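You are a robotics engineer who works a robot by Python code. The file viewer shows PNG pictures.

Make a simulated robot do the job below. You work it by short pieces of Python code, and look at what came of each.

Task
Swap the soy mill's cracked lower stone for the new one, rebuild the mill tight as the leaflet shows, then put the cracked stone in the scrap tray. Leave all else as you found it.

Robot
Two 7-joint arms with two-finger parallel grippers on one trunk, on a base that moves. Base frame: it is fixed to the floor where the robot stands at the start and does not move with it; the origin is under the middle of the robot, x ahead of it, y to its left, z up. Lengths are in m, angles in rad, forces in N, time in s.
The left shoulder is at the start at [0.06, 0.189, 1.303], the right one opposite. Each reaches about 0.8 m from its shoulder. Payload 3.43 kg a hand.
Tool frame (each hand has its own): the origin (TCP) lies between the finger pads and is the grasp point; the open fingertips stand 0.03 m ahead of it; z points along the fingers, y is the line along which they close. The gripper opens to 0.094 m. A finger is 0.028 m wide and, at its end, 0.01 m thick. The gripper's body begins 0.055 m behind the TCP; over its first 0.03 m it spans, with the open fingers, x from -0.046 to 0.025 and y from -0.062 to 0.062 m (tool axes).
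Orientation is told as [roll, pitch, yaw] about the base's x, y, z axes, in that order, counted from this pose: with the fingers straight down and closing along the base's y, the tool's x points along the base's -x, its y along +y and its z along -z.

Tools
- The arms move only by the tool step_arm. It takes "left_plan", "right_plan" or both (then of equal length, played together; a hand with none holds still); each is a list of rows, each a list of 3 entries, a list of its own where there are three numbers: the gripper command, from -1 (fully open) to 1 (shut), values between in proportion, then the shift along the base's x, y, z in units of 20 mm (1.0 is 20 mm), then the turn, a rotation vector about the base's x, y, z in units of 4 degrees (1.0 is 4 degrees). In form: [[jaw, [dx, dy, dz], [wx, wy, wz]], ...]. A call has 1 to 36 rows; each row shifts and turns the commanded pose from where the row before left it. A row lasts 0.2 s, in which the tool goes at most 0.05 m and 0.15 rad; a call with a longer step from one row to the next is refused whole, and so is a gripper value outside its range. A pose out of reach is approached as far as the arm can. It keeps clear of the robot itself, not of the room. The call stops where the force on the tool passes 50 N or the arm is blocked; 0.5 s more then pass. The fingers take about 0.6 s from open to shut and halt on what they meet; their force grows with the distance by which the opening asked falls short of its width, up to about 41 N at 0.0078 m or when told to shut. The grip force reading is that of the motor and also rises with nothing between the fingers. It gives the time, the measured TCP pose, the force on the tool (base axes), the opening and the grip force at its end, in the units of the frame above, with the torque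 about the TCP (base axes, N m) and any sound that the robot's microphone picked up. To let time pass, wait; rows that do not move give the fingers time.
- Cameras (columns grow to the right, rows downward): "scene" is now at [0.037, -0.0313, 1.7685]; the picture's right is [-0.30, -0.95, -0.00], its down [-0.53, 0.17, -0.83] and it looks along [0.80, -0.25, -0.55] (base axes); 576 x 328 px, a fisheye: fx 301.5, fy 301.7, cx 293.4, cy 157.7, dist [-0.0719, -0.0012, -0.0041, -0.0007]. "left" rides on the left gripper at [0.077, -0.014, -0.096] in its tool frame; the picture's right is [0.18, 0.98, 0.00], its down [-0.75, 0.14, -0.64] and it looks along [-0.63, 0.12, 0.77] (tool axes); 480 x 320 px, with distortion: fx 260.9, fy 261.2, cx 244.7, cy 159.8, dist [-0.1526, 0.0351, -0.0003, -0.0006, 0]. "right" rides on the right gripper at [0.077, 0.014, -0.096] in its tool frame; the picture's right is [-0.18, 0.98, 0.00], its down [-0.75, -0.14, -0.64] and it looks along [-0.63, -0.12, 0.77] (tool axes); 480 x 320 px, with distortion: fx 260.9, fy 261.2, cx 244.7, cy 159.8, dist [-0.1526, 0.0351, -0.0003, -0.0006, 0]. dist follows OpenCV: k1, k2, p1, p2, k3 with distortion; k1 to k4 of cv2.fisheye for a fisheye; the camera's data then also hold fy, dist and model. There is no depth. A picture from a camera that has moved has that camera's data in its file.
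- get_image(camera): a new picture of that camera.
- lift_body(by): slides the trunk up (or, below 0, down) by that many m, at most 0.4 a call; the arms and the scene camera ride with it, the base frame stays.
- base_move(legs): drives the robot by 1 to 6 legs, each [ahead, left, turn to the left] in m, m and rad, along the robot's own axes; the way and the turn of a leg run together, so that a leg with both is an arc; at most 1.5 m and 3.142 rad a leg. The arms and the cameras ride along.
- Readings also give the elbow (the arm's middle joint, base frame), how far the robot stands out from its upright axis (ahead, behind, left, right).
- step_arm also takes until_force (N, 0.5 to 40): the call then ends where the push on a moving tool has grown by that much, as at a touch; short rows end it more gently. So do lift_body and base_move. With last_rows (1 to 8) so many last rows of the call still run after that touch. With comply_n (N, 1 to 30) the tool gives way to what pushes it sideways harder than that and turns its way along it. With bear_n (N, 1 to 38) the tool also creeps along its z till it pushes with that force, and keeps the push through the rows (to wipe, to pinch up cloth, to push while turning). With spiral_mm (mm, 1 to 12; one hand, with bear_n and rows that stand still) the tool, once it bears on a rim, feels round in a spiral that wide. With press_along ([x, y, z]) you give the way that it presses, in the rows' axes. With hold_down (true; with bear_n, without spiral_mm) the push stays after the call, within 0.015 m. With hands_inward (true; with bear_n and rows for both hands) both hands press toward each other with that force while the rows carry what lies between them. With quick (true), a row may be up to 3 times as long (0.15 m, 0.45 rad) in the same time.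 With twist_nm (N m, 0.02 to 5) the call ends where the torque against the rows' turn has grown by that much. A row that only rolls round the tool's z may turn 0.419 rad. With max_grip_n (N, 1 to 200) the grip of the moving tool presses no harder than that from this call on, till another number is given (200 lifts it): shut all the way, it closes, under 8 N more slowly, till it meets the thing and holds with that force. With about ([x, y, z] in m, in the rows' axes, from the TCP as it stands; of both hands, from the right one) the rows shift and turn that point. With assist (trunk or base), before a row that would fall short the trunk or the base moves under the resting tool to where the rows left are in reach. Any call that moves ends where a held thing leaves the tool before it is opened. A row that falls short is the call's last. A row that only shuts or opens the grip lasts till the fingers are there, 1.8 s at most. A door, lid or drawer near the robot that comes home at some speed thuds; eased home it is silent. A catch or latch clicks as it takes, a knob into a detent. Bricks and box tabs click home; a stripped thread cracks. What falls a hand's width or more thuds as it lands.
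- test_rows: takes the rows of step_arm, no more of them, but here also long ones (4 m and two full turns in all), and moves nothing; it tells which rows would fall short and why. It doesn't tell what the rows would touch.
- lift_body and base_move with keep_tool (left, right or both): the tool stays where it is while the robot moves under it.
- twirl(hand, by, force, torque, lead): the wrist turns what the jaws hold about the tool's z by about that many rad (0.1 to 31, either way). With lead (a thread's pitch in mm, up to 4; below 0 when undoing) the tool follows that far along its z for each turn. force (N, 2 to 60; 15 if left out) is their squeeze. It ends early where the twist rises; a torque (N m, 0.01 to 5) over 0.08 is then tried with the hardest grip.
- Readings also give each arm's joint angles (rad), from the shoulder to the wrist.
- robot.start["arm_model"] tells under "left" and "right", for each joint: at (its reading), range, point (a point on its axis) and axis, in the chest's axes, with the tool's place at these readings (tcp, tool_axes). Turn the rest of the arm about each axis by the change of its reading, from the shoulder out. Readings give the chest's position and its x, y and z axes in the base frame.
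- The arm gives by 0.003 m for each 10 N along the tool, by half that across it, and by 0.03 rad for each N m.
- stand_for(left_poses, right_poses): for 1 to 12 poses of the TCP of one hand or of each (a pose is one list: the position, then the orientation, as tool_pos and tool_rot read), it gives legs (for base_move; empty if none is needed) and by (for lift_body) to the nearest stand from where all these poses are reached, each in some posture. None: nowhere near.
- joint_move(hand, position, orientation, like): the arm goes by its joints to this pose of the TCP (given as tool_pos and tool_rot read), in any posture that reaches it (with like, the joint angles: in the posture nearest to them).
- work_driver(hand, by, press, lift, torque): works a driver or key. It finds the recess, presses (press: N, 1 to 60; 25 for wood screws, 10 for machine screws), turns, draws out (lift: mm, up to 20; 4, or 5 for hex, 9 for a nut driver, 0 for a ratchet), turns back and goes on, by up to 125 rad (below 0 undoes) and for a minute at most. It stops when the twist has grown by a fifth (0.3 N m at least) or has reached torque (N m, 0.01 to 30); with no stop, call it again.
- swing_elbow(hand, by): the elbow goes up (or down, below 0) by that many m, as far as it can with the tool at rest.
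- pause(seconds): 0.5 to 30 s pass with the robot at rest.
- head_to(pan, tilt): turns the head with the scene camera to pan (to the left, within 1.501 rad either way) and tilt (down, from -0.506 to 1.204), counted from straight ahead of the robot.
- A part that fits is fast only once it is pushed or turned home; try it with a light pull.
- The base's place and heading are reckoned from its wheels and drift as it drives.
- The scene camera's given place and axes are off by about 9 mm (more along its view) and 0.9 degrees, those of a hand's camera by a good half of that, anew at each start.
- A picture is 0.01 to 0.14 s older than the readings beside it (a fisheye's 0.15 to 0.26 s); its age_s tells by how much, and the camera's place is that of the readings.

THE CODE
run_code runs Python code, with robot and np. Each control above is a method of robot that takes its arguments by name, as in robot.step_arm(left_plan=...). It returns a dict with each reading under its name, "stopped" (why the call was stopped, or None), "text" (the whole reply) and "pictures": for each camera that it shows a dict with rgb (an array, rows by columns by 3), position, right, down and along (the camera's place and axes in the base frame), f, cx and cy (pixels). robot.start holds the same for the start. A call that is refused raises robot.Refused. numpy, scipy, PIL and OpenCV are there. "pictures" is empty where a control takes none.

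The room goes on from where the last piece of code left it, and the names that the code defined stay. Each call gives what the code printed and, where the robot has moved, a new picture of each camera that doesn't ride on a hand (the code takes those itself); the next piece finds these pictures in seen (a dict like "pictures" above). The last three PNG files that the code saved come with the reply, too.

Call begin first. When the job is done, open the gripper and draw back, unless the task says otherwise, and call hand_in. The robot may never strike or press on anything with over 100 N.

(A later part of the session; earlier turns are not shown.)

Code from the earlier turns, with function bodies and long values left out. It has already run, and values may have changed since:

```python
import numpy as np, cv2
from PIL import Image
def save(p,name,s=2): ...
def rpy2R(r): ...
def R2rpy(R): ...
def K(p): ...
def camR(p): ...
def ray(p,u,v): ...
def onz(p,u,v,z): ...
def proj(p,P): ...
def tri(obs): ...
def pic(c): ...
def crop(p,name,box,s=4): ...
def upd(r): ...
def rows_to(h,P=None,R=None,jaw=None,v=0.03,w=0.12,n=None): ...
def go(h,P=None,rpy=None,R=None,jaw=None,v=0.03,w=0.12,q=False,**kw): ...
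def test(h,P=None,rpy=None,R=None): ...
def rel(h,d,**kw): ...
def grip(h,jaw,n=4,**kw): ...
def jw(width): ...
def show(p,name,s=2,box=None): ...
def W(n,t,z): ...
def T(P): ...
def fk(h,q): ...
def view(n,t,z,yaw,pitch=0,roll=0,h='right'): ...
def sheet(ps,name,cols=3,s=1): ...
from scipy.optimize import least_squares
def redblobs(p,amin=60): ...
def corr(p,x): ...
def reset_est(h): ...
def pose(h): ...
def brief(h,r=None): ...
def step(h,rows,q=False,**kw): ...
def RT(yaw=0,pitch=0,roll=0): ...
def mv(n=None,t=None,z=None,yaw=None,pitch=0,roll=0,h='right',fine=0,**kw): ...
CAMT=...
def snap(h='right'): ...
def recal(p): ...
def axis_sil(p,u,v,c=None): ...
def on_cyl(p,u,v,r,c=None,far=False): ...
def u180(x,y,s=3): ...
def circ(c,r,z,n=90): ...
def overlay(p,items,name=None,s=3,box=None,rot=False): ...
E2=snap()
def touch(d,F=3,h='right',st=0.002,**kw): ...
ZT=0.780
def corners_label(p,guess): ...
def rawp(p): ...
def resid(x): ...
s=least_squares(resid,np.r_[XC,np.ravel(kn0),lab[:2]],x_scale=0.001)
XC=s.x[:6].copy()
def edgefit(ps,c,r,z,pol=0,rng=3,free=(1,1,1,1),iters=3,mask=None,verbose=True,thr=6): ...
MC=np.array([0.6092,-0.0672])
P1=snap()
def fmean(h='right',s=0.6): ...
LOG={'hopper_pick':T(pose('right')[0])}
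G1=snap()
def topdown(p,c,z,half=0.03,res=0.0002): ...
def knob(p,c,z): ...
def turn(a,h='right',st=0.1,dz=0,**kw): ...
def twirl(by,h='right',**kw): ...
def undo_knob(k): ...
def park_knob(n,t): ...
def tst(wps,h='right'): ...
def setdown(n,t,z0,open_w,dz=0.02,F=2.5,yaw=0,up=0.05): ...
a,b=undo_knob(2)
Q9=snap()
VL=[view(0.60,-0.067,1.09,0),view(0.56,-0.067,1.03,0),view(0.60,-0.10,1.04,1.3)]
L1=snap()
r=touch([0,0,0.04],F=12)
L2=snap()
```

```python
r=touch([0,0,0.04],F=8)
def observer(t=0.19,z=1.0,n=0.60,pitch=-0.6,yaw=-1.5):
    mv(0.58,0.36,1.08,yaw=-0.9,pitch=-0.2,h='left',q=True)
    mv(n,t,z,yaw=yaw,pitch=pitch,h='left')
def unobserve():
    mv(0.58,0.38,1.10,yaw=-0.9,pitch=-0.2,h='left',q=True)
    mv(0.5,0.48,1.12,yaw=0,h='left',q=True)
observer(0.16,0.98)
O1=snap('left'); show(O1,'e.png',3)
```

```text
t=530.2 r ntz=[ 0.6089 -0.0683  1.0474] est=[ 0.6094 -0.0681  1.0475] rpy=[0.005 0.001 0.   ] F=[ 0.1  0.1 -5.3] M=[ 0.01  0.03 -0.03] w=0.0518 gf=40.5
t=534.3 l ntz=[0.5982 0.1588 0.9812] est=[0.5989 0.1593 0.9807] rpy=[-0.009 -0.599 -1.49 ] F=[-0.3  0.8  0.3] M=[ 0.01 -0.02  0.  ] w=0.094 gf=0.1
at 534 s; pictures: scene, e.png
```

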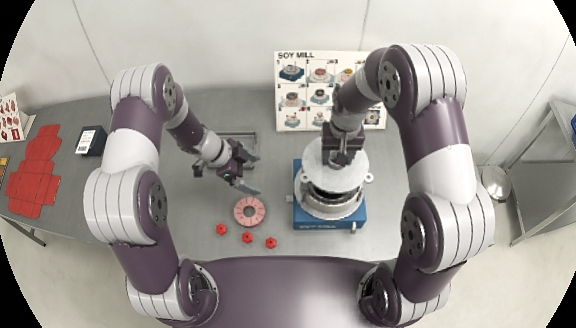

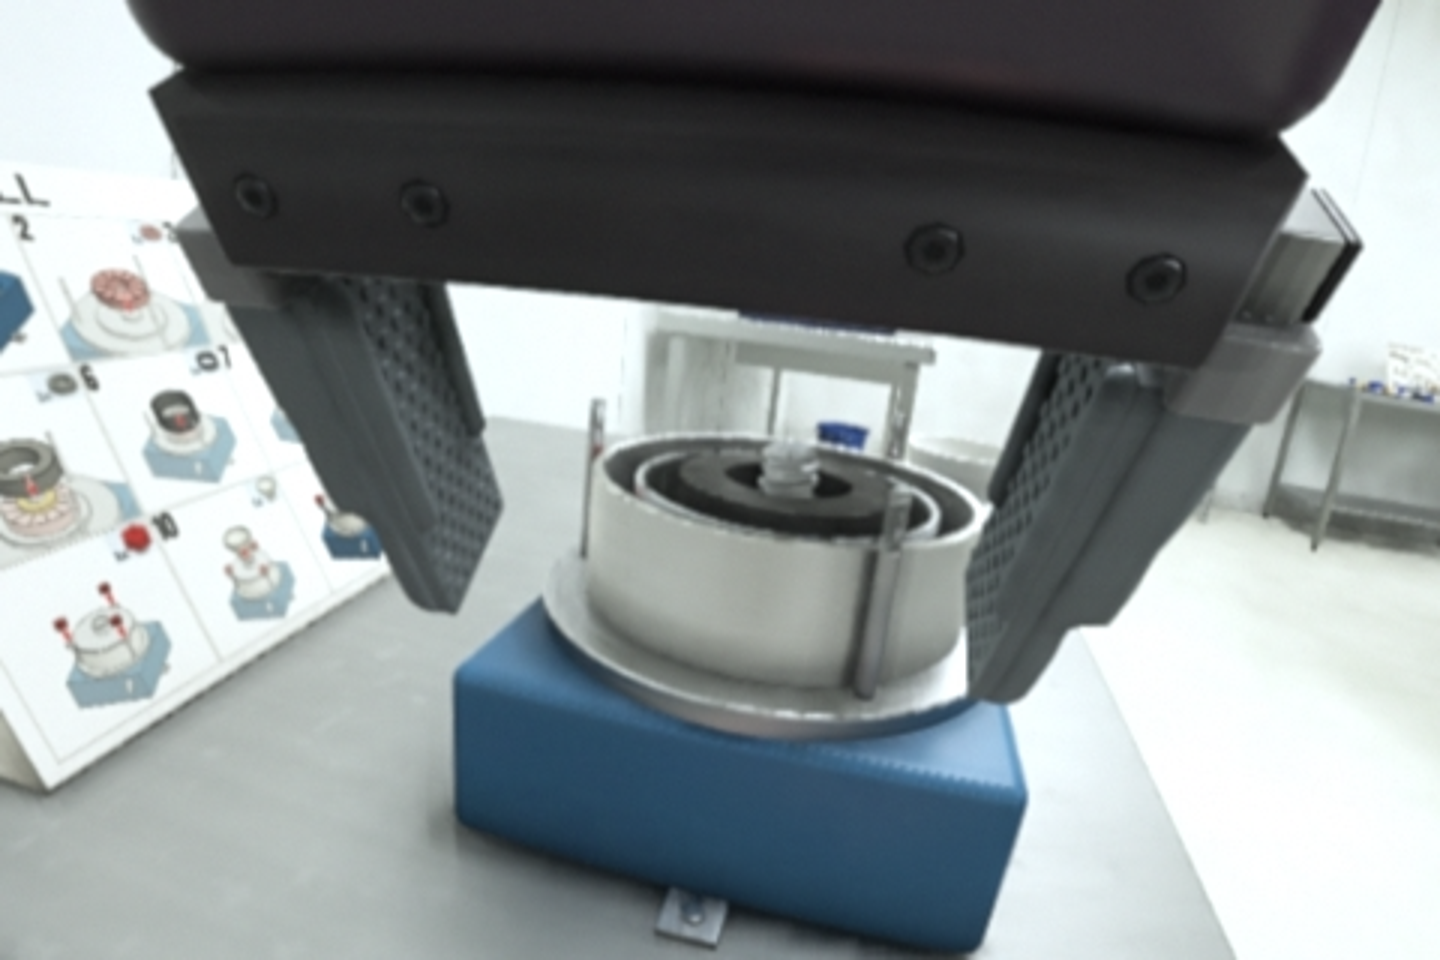

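```python
mv(0.69,-0.33,1.045,q=True,v=0.02)
mv(0.70,-0.335,0.87,q=True,v=0.02)
r=touch([0,0,-0.06],F=3,st=0.002); assert r['stopped']
print(fmean())
LOG['lid_place']=T(pose('right')[0])
L3=snap();save(L3,'e.png')
```

```text
t=546.2 r ntz=[ 0.702  -0.3345  0.8217] est=[ 0.702  -0.3345  0.8217] rpy=[0.003 0.003 0.001] F=[-0.4  0.1 -4.1] M=[-0.21  0.04 -0.05] w=0.0518 gf=41.0 STOP:stopped in row 26 (right hand): the force on the tool changed by as much as was asked; the commanded pose now lies on the row's line, as far along as the tool got
   | stopped in row 26 (right hand): the force on the tool changed by as much as was asked; the commanded pose now lies on the row's line, as far along as the tool got
(array([ 0.04, -0.41, -4.2 ]), array([-0.118,  0.033, -0.03 ]))
at 547 s; pictures: scene, e.png
```

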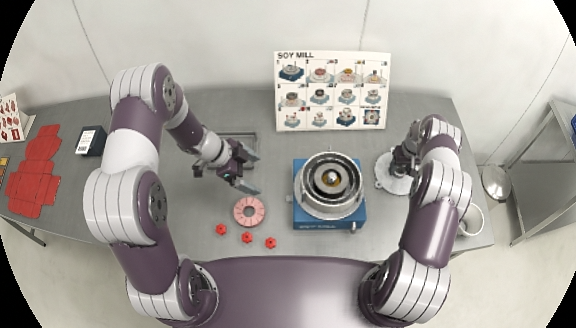

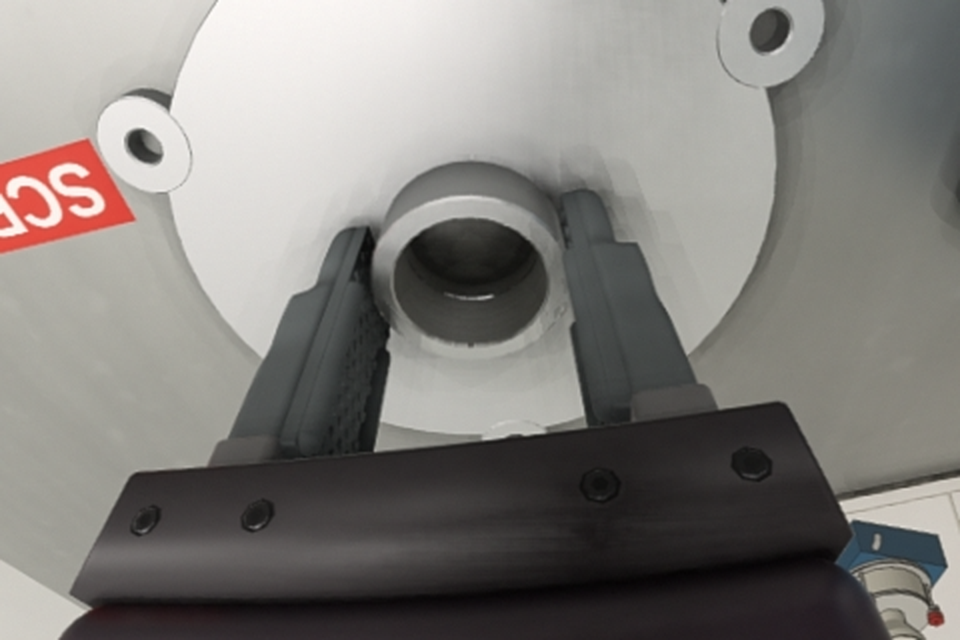

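```python
step('right',[[1,[0,0,-0.04],[0,0,0]]],q=True)
grip('right',jw(0.066),n=4,q=True)
mv(z=0.87,q=True,v=0.015)
L4=snap()
mv(z=1.03,q=True,jaw=-1)
VM=[view(0.62,-0.067,1.07,0),view(0.57,-0.067,1.03,0),view(0.60,-0.09,1.05,1.4),view(0.60,-0.05,1.06,-1.4)]
sheet(VM,'e.png',2,1.8)
```

```text
at 566 s; pictures: scene, e.png
```

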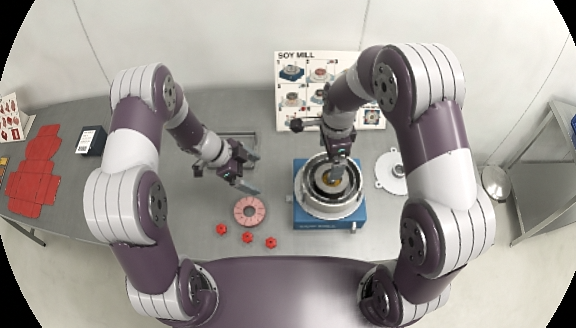

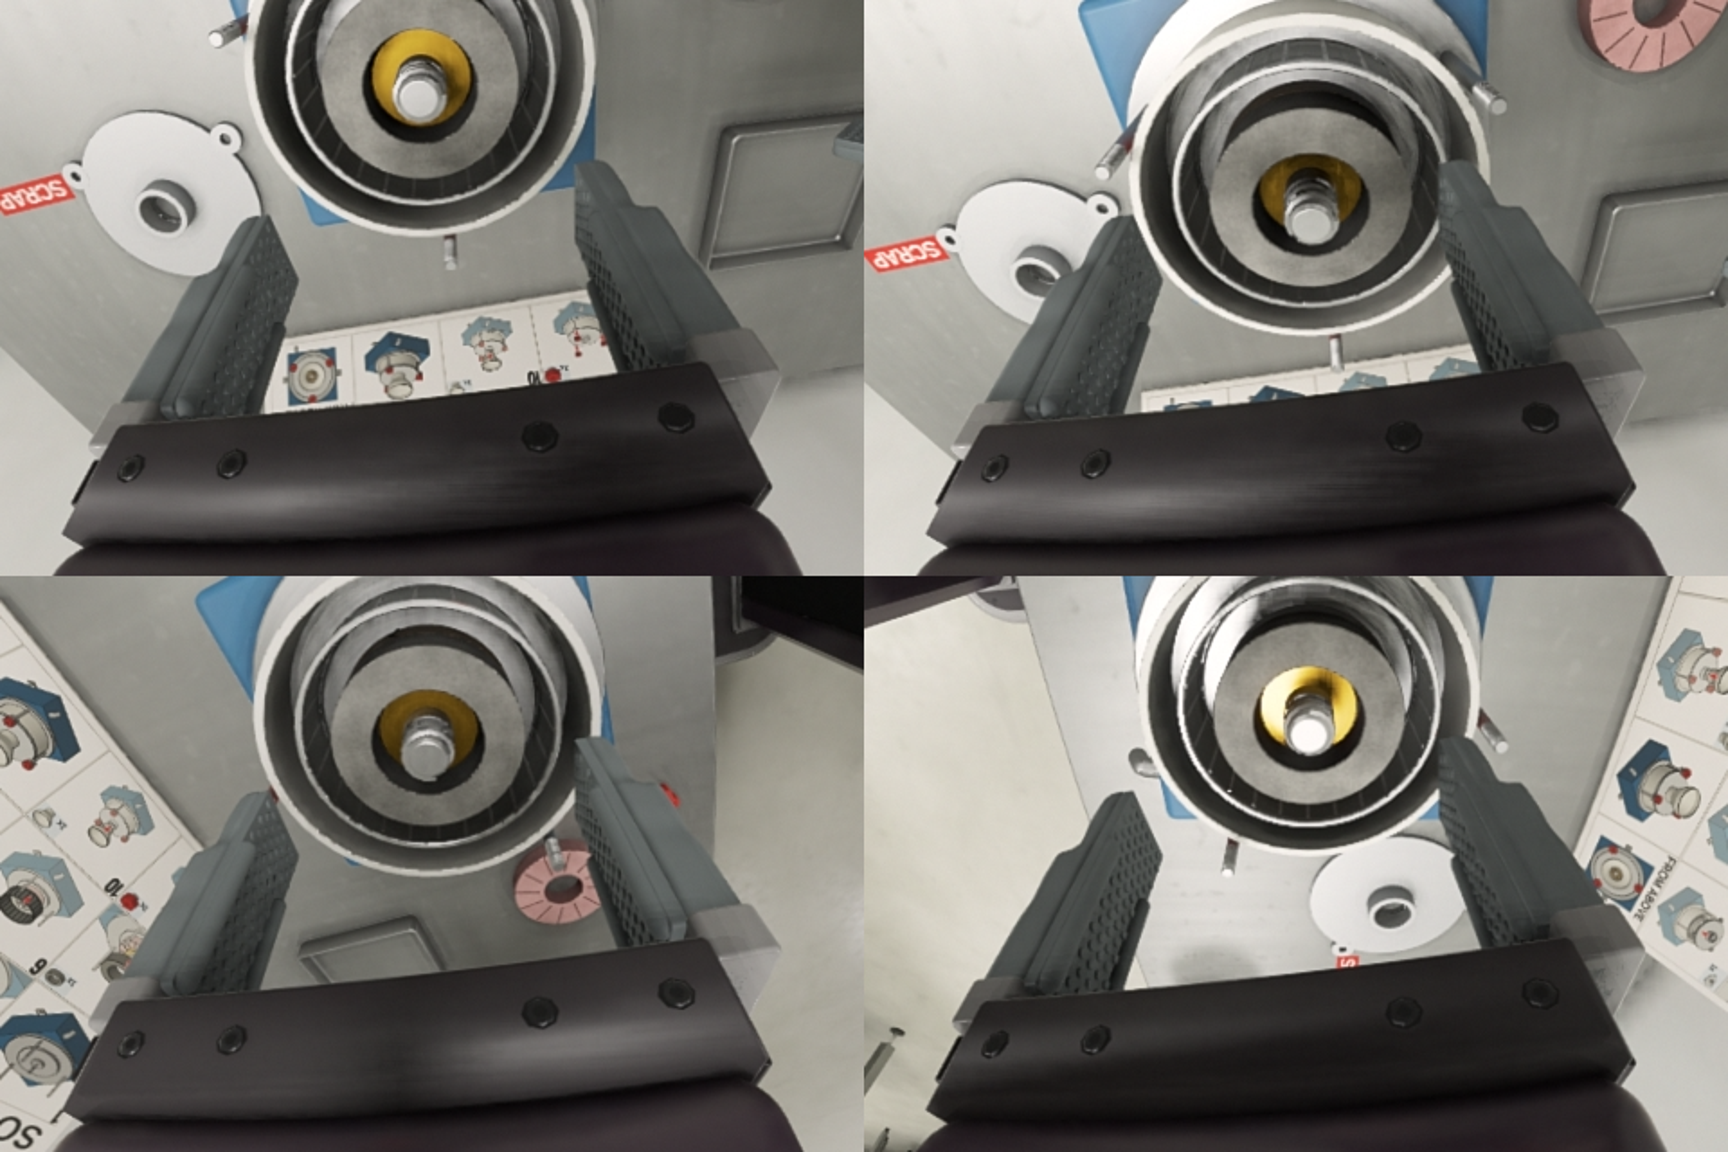

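```python
GM=np.zeros((320,480),np.uint8)
cv2.fillPoly(GM,[np.array([[40,235],[62,218],[105,148],[138,115],[154,117],[170,155],[152,226],[340,204],[316,135],[316,86],[340,86],[372,112],[392,180],[440,186],[440,320],[0,320]])],1); GM=GM.astype(bool)
f1=edgefit(VM,MC,0.084,0.926,pol=1,rng=4)
f2=edgefit(VM,MC,0.088,0.926,pol=-1,rng=3,free=(1,1,1,0))
f3=edgefit(VM,MC,0.064,0.92,pol=1,rng=5)
f4=edgefit(VM,MC,f3[2]+0.002,f3[3],pol=-1,rng=3)
f5=edgefit(VM,MC,0.05,0.925,pol=-1,rng=4)
f6=edgefit(VM,MC,0.027,0.925,pol=1,rng=4)
f7=edgefit(VM,MC,0.009,0.94,pol=0,rng=3)
FS=[f1,f2,f3,f4,f5,f6,f7]
Image.fromarray(np.vstack([np.hstack([overlay(p,[circ(f[:2],f[2],f[3]) for f in FS],s=4,box=(130,0,350,195)) for p in ps]) for ps in (VM[:2],VM[2:])])).save('e.png')
```

```text
fit c,r,z [ 0.609  -0.0676  0.0834  0.9251] n 359 med 0.46
fit c,r,z [ 0.6089 -0.0676  0.0882  0.926 ] n 312 med 0.49
fit c,r,z [ 0.6088 -0.0673  0.066   0.9205] n 429 med 0.49
fit c,r,z [ 0.6091 -0.0672  0.0687  0.9217] n 413 med 0.5
fit c,r,z [ 0.6088 -0.0675  0.0497  0.9254] n 431 med 0.48
fit c,r,z [ 0.6092 -0.0671  0.0292  0.9244] n 458 med 0.27
fit c,r,z [ 0.6088 -0.0681  0.0101  0.9432] n 406 med 0.92
at 566 s; pictures: e.png
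```

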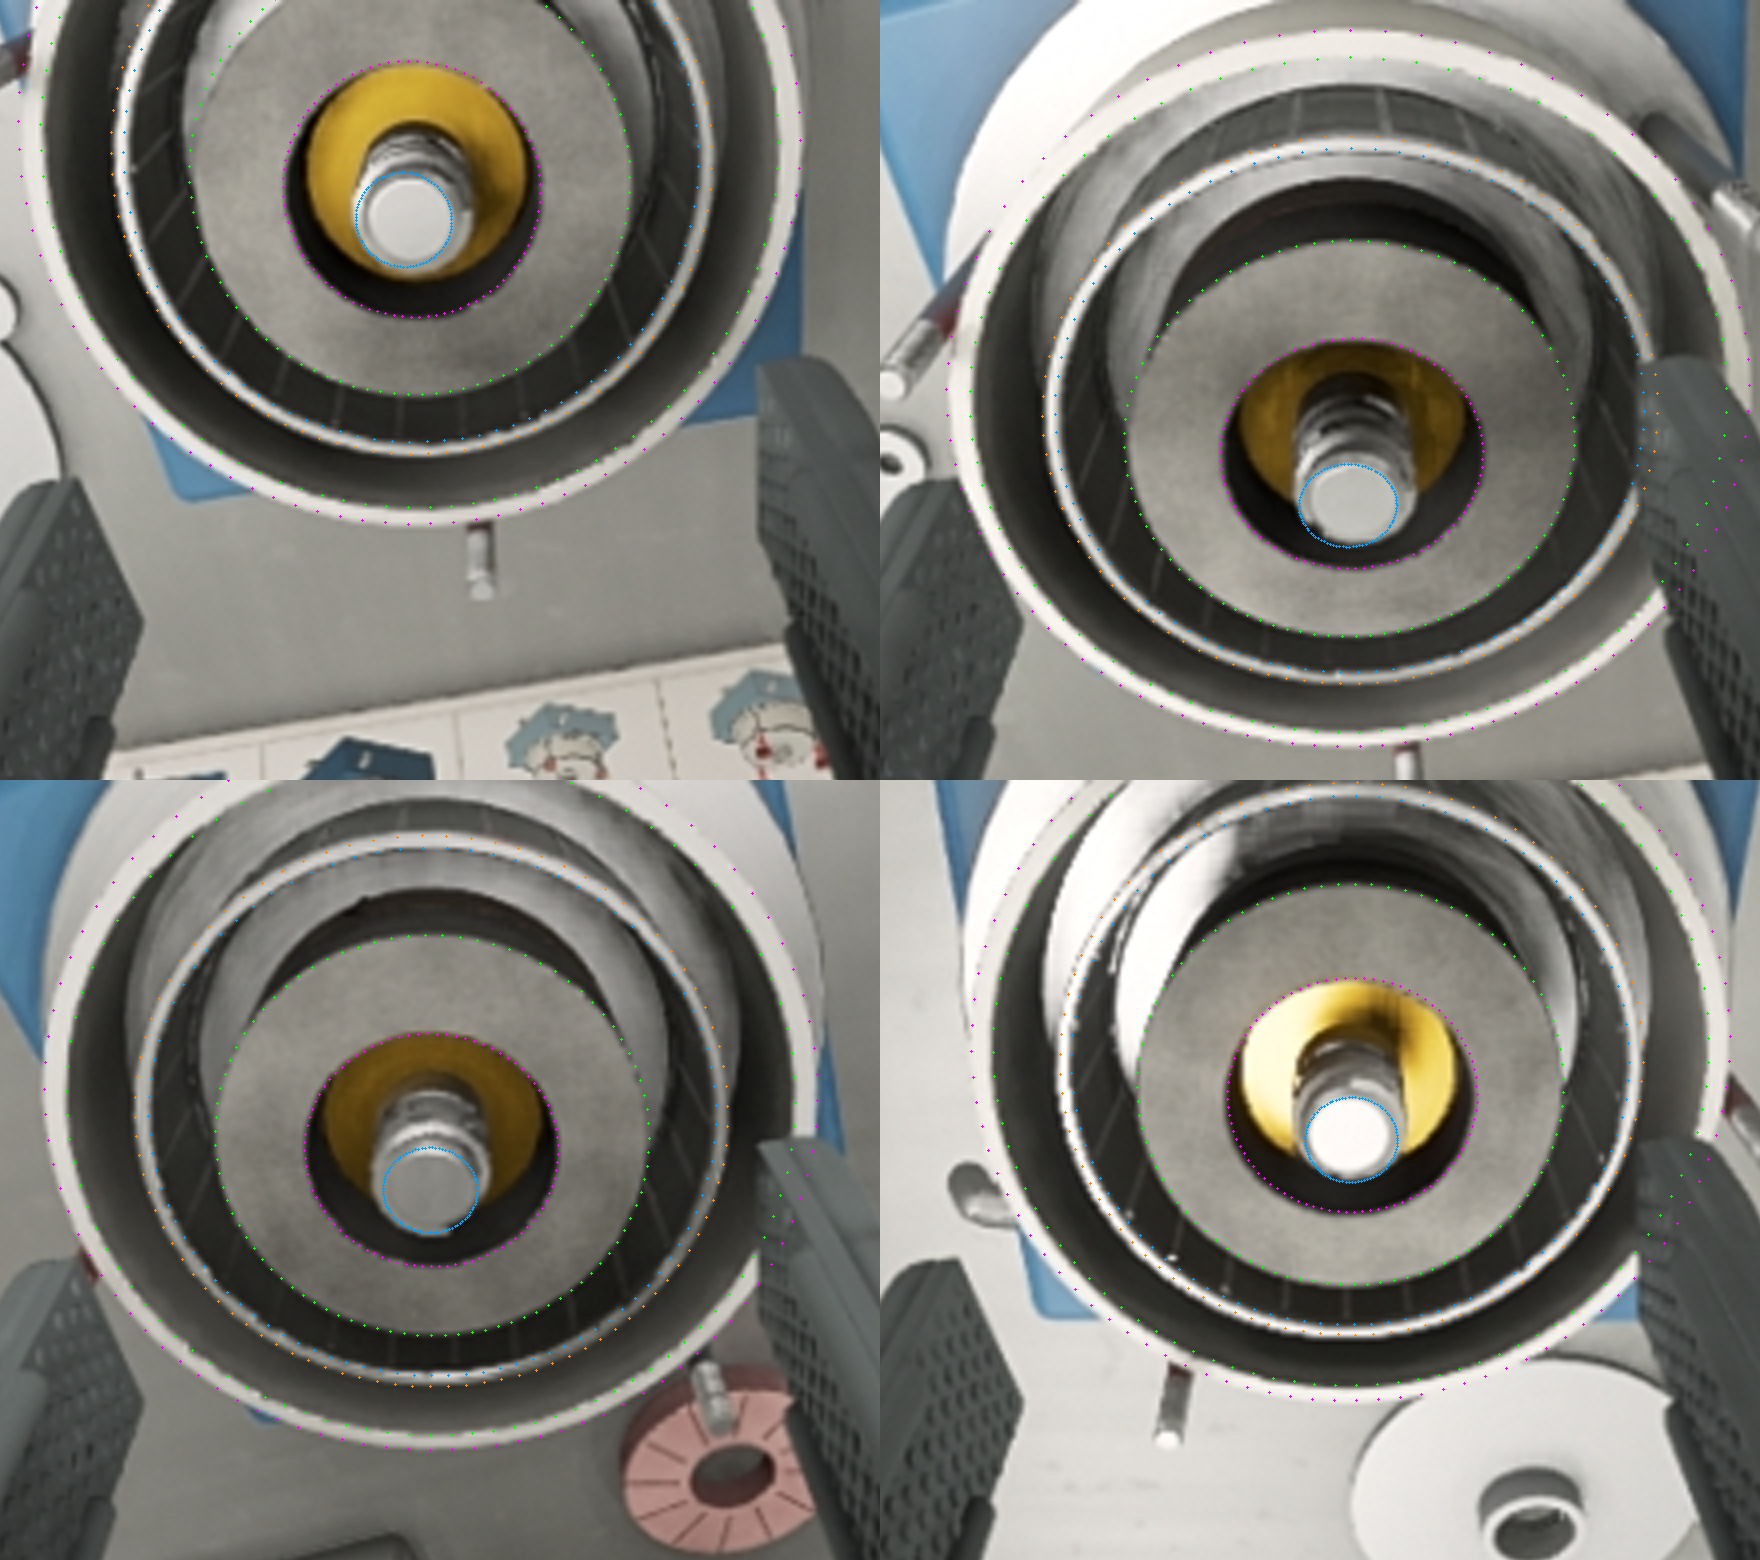

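```python
def toolplane(p,x,ys,zs):
    Y,Z=np.meshgrid(ys,zs); P=np.stack([np.full_like(Y,x),Y,Z],-1).reshape(-1,3)@p['tR'].T+p['tp']
    uv=proj(p,P).reshape(len(zs),len(ys),2).astype(np.float32)
    return cv2.remap(p['rgb'],uv[...,0],uv[...,1],cv2.INTER_CUBIC)
ys=np.arange(-0.04,0.04,0.0001); zs=np.arange(-0.04,0.04,0.0001)
outs=[]
for p in (P1,G1):
    im=toolplane(p,0.014,ys,zs).copy()
    for k in range(0,800,50):
        im[k,:]=(0,255,0) if k%100==0 else (0,140,255); im[:,k]=(0,255,0) if k%100==0 else (0,140,255)
    outs.append(im)
Image.fromarray(np.hstack(outs)).save('e.png')
mv(0.58,-0.10,1.06,yaw=0,q=True)
unobserve()
mv(0.56,0.10,1.04,q=True)
VS=[view(0.55,0.183,0.93,0),view(0.53,0.183,0.90,0),view(0.55,0.19,0.92,-1.3)]
sheet(VS,'e2.png',2,1.6)
```

```text
at 582 s; pictures: scene, e.png, e2.png
```

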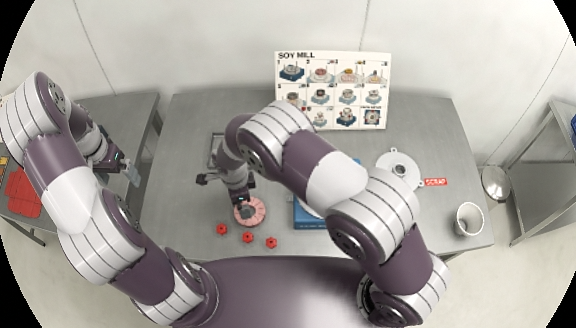

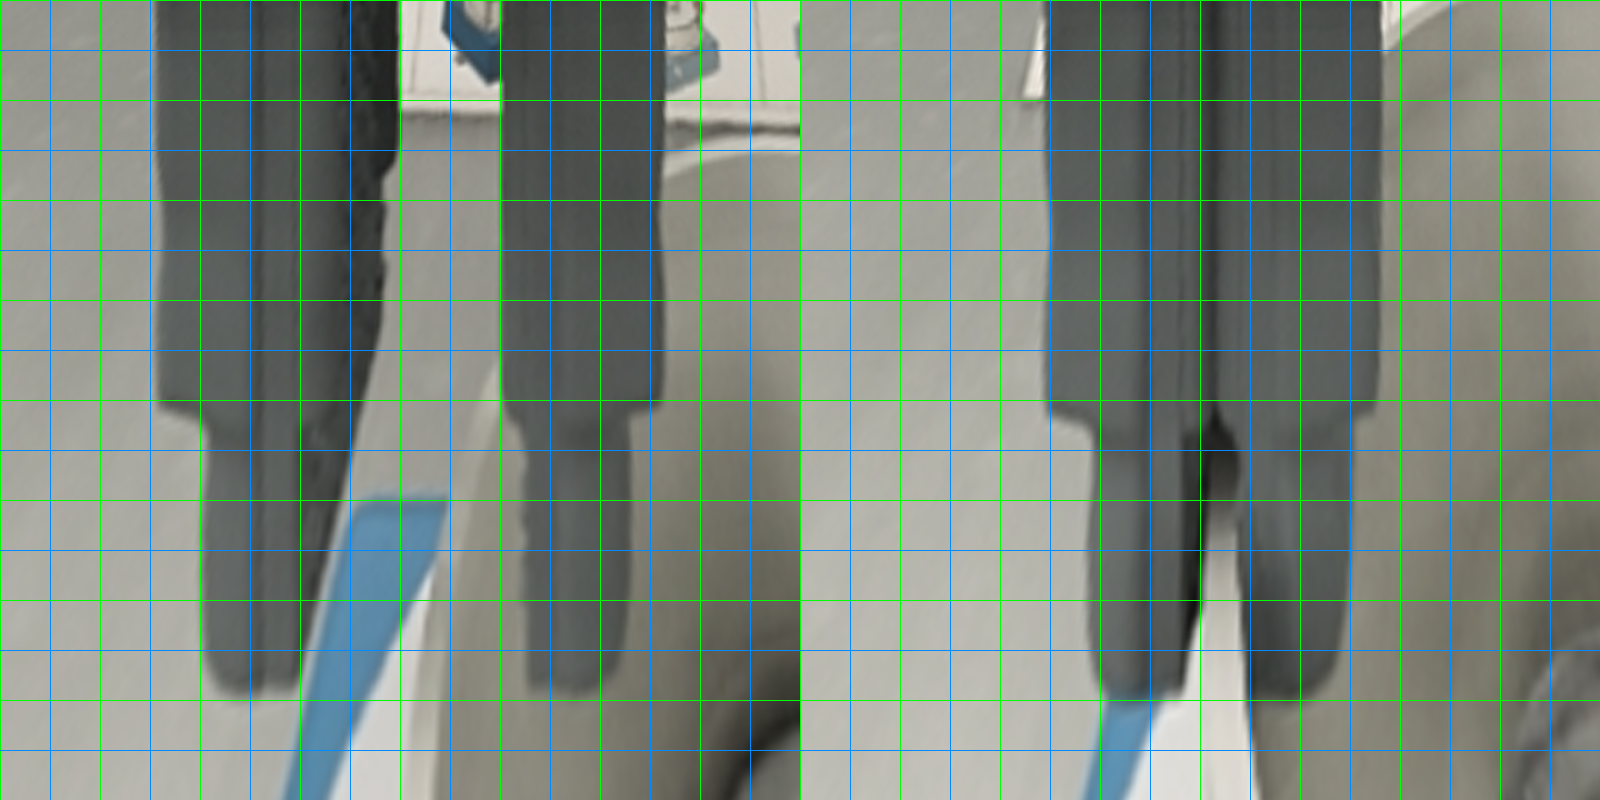

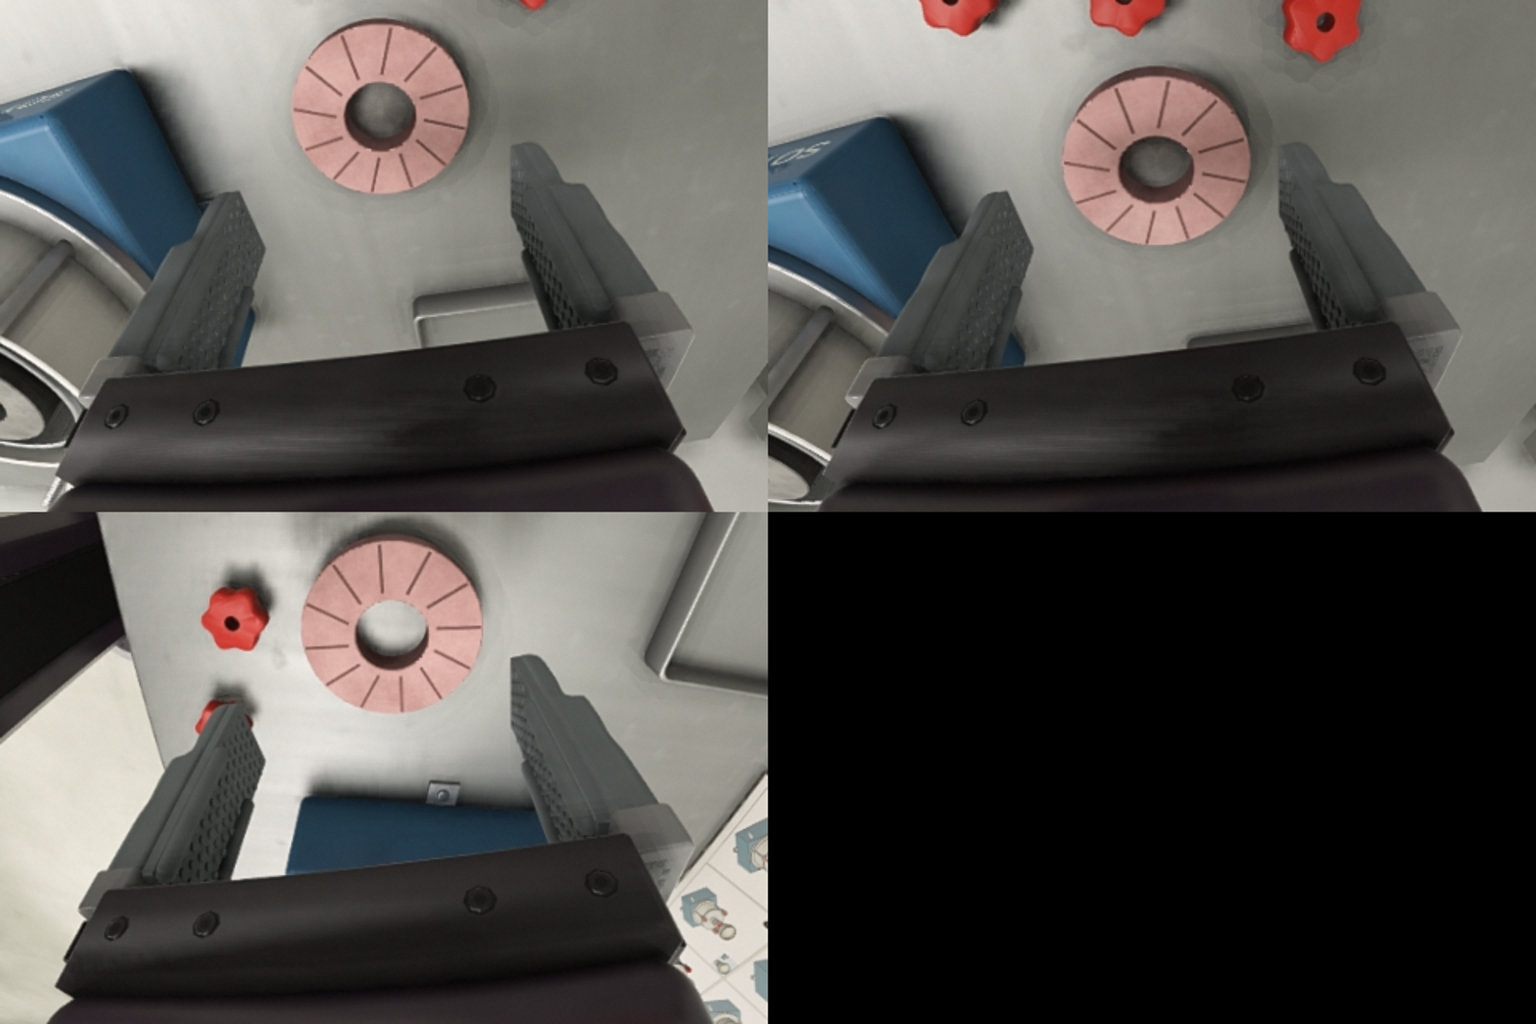

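```python
g1=edgefit(VS,(0.556,0.183),0.05,0.80,pol=0,rng=4)
g2=edgefit(VS,g1[:2],0.02,g1[3],pol=1,rng=3)
far=lambda p,ang:np.ones(len(ang),bool)
Image.fromarray(np.hstack([overlay(p,[circ(f[:2],f[2],f[3]) for f in (g1,g2)]+[circ(g1[:2],g1[2],ZT)],s=4,box=(170,0,320,160)) for p in VS])).save('e.png')
im,_,_=topdown(VS[1],g1[:2],g1[3],0.06,0.00015); Image.fromarray(im).save('e2.png')
```

```text
fit c,r,z [0.5576 0.1826 0.0494 0.7994] n 350 med 0.47
fit c,r,z [0.5579 0.1826 0.0204 0.7982] n 326 med 0.48
at 582 s; pictures: e.png, e2.png
```

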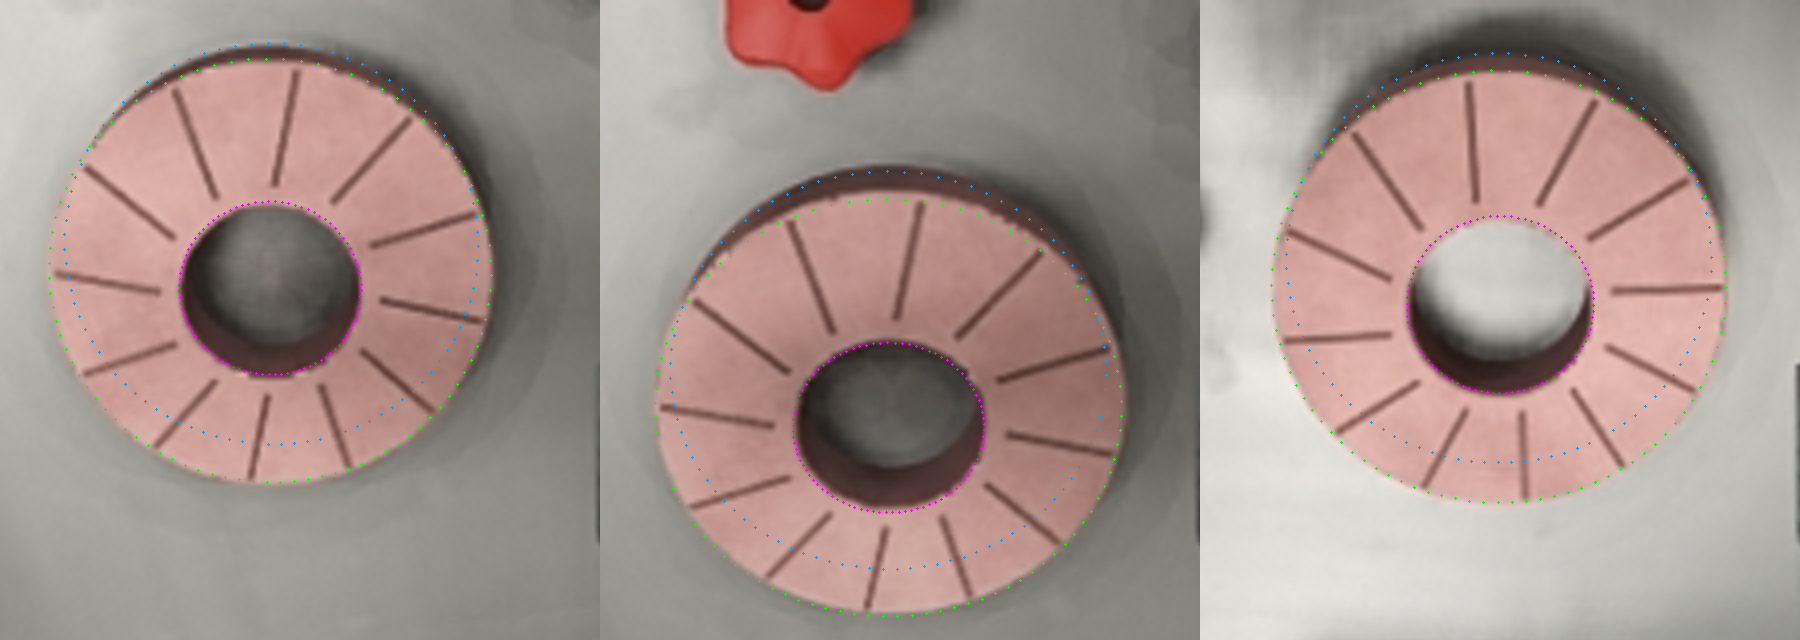

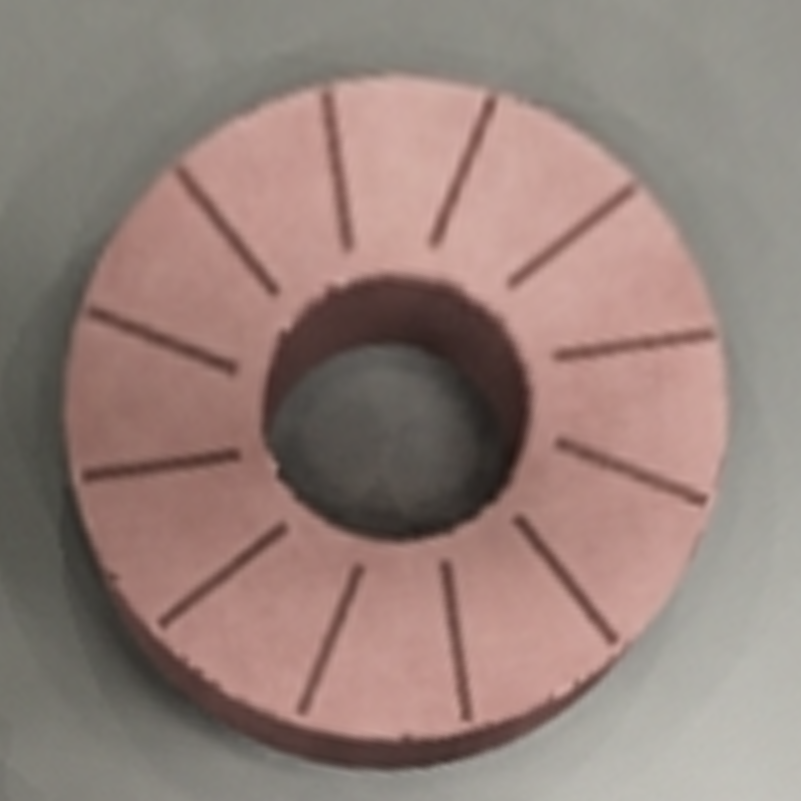

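```python
def toolplaneY(p,y,xs,zs):
    X,Z=np.meshgrid(xs,zs); P=np.stack([X,np.full_like(X,y),Z],-1).reshape(-1,3)@p['tR'].T+p['tp']
    uv=proj(p,P).reshape(len(zs),len(xs),2).astype(np.float32)
    return cv2.remap(p['rgb'],uv[...,0],uv[...,1],cv2.INTER_CUBIC)
xs=np.arange(-0.04,0.04,0.0001)
outs=[]
for y in (-0.047+0.0012,0.047+0.0012):
    im=toolplaneY(E2,y,xs,zs); im=np.clip(im.astype(float)*1.4,0,255).astype(np.uint8).copy()
    for k in range(0,800,100):
        im[k,:]=(0,255,0); im[:,k]=(0,255,0)
    outs.append(im)
Image.fromarray(np.hstack(outs)).save('e.png')
mv(0.58,0.10,1.05,yaw=0,q=True)
mv(0.58,-0.02,1.05,yaw=1.5,q=True)
grip('right',jw(0.03),q=True)
observer(0.17,1.06,n=0.58,pitch=-0.9)
O2=snap('left'); show(O2,'e2.png',3)
```

```text
t=594.1 l ntz=[0.5807 0.1684 1.0603] est=[0.5804 0.169  1.0602] rpy=[ 0.    -0.903 -1.497] F=[ 0.3 -0.1 -1. ] M=[-0.01 -0.03  0.05] w=0.094 gf=0.1
at 594 s; pictures: scene, e.png, e2.png
```

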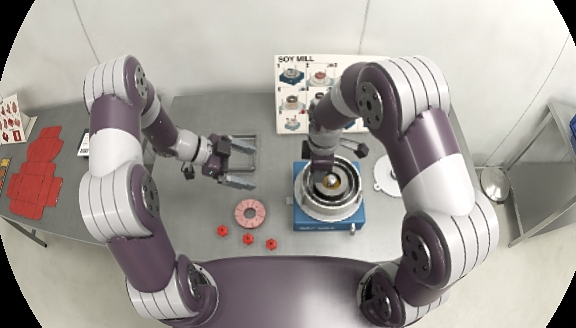

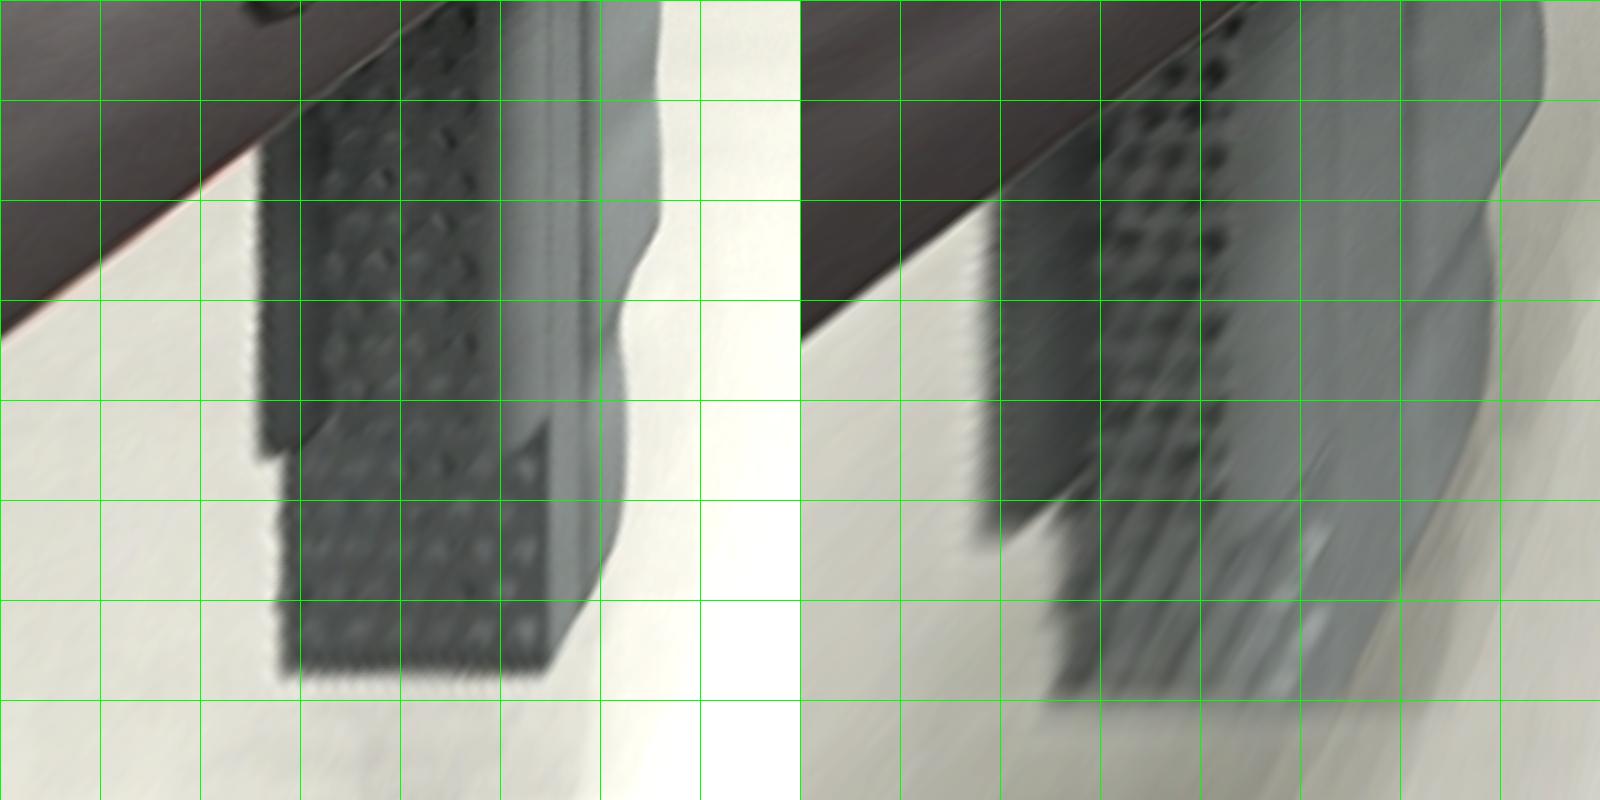

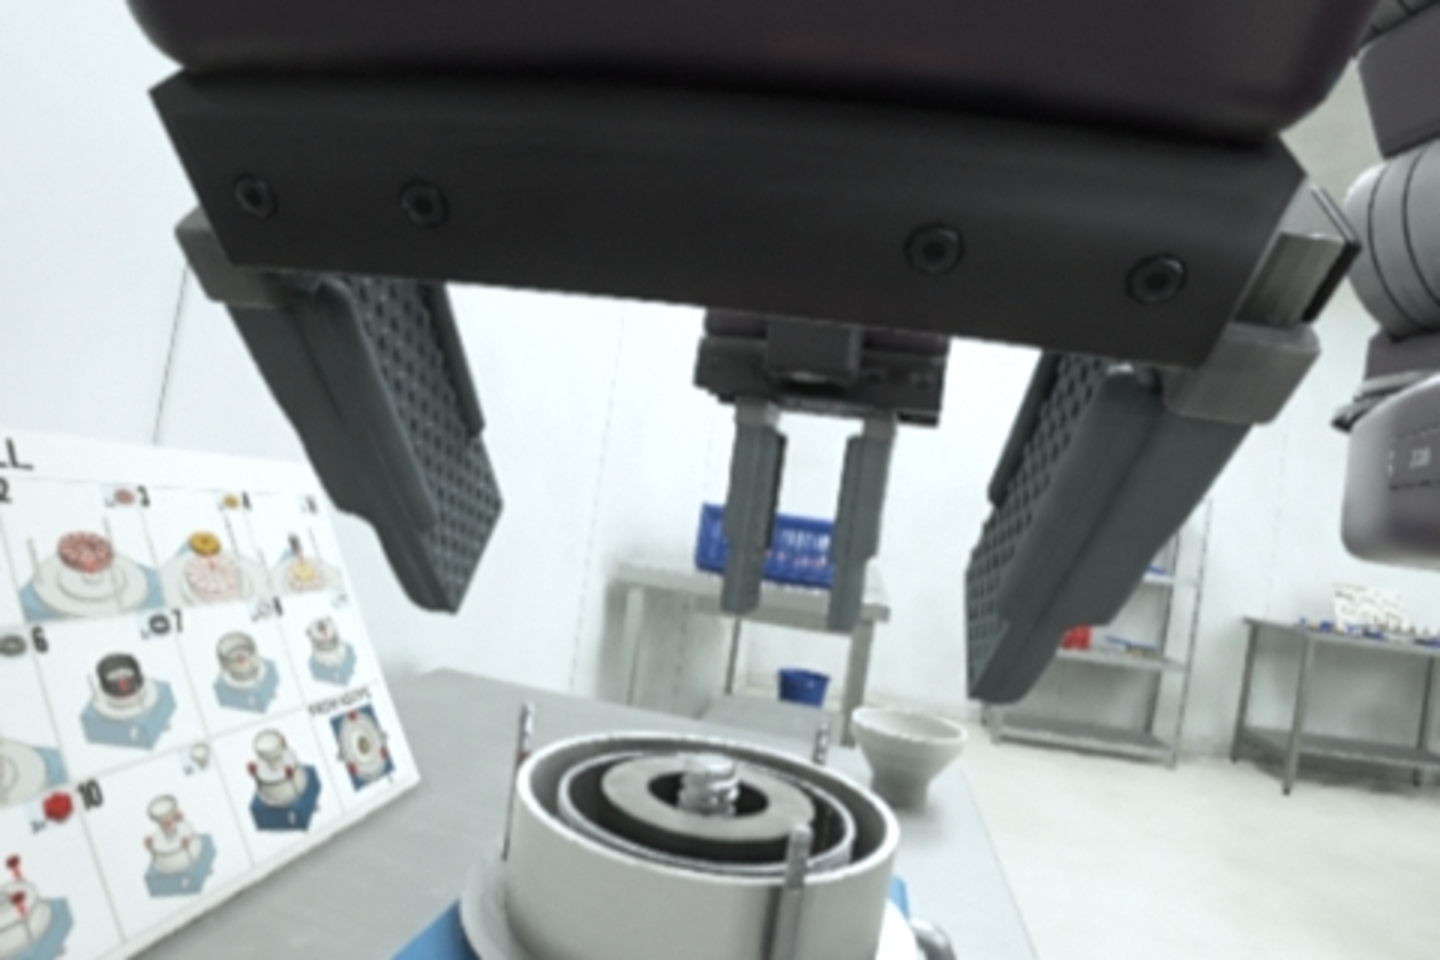

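```python
XC_old=XC.copy()
def tool2w(p,v): return p['tR']@np.array(v)+p['tp']
def ideal(p):
    q=dict(p); q['position']=p['tp']+p['tR']@CAMT['right'][0]; q['right'],q['down'],q['along']=(p['tR']@CAMT['right'][1]).T; return q
fo=[]
for p,app,true in [(P1,(0.014,-0.010,0.029),(0.0135,-0.011,0.030)),(P1,(0.014,0.0125,0.029),(0.0135,0.011,0.030)),(E2,(0.0148,-0.0458,0.0278),(0.0135,-0.047,0.03)),(E2,(-0.012,-0.0458,0.0278),(-0.0135,-0.047,0.03)),(E2,(-0.0155,0.0482,0.030),(-0.0135,0.047,0.03))]:
    uv=proj(p,tool2w(p,app))[0]; fo.append((p,uv,true)); print(uv.round(1),proj(corr(ideal(p),XC),tool2w(p,true))[0].round(1))
def resid2(x):
    o=list(resid(x))
    for p,uv,true in fo: o+=list(0.5*(proj(corr(ideal(p),x[:6]),tool2w(p,true))[0]-uv))
    return np.array(o)
s2=least_squares(resid2,s.x,x_scale=0.001)
print(s2.x[:6].round(4),XC.round(4)); print(s2.fun.round(1).tolist()); print(np.array([T(s2.x[6+3*k:9+3*k]) for k in range(3)]).round(4))
```

```text
[210.3 107.5] [209.5 107.8]
[251.7 100.6] [249.4 101.1]
[148.8 118.1] [148.5 118.8]
[165.7 154.9] [165.4 155.2]
[319.3 135. ] [317.3 132.6]
[ 0.0034 -0.0026 -0.0005  0.0013  0.0133 -0.0023] [ 0.0044 -0.0026 -0.0012  0.0004  0.0104 -0.0011]
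[0.7, -0.4, 0.0, 0.6, -0.6, 0.6, -0.5, -0.2, -0.3, -0.3, -0.1, 0.0, 0.0, -0.3, 0.2, -0.2, 0.8, 1.0, -0.4, -0.2, 0.2, 0.7, 0.6, -0.5, 0.5, -0.4, -0.1, -0.2, 0.1, -0.1, -0.4, -0.3, 0.2, -0.1, -0.7, 0.1, -0.2, 0.1, 0.4, 0.2, 0.5, -0.4, -0.1, 0.1, 1.0, -0.2, 0.1, 0.2, -0.5, 0.3, 0.1, 0.3, 0.0, 0.3, -0.4, -1.1]
[[ 0.5624  0.0151  0.9496]
 [ 0.5617 -0.1487  0.9493]
 [ 0.7035 -0.0676  0.9499]]
at 594 s; pictures: none, as the robot has not moved
```

```python
XC=s2.x[:6].copy(); MC=np.array([0.6091,-0.0672])
observer(0.17,1.0,n=0.60,pitch=-0.65) if False else mv(0.60,0.17,1.0,yaw=-1.5,pitch=-0.65,h='left',q=True)
mv(MC[0],MC[1]-0.0852,1.02,yaw=0,jaw=jw(0.0095),q=True)
mv(MC[0],MC[1]-0.0852,0.965,yaw=0,fine=2)
a=snap()
r=touch([0,0,-0.03],F=3)
b=snap(); o=snap('left')
sheet([a,b,o['rgb'][::-1,::-1]],'e.png',2,1.7)
```

```text
t=600.6 r ntz=[ 0.6078 -0.1519  0.9653] est=[ 0.6086 -0.1522  0.9651] rpy=[0.002 0.002 0.001] F=[0.5 1.1 0.4] M=[-0.    0.01  0.  ] w=0.0093 gf=0.0
t=603.9 r ntz=[ 0.6079 -0.1538  0.9353] est=[ 0.6084 -0.1528  0.9352] rpy=[0.002 0.004 0.001] F=[ 0.3 -0.1  0. ] M=[0.   0.   0.03] w=0.0093 gf=0.1
at 604 s; pictures: scene, e.png
```

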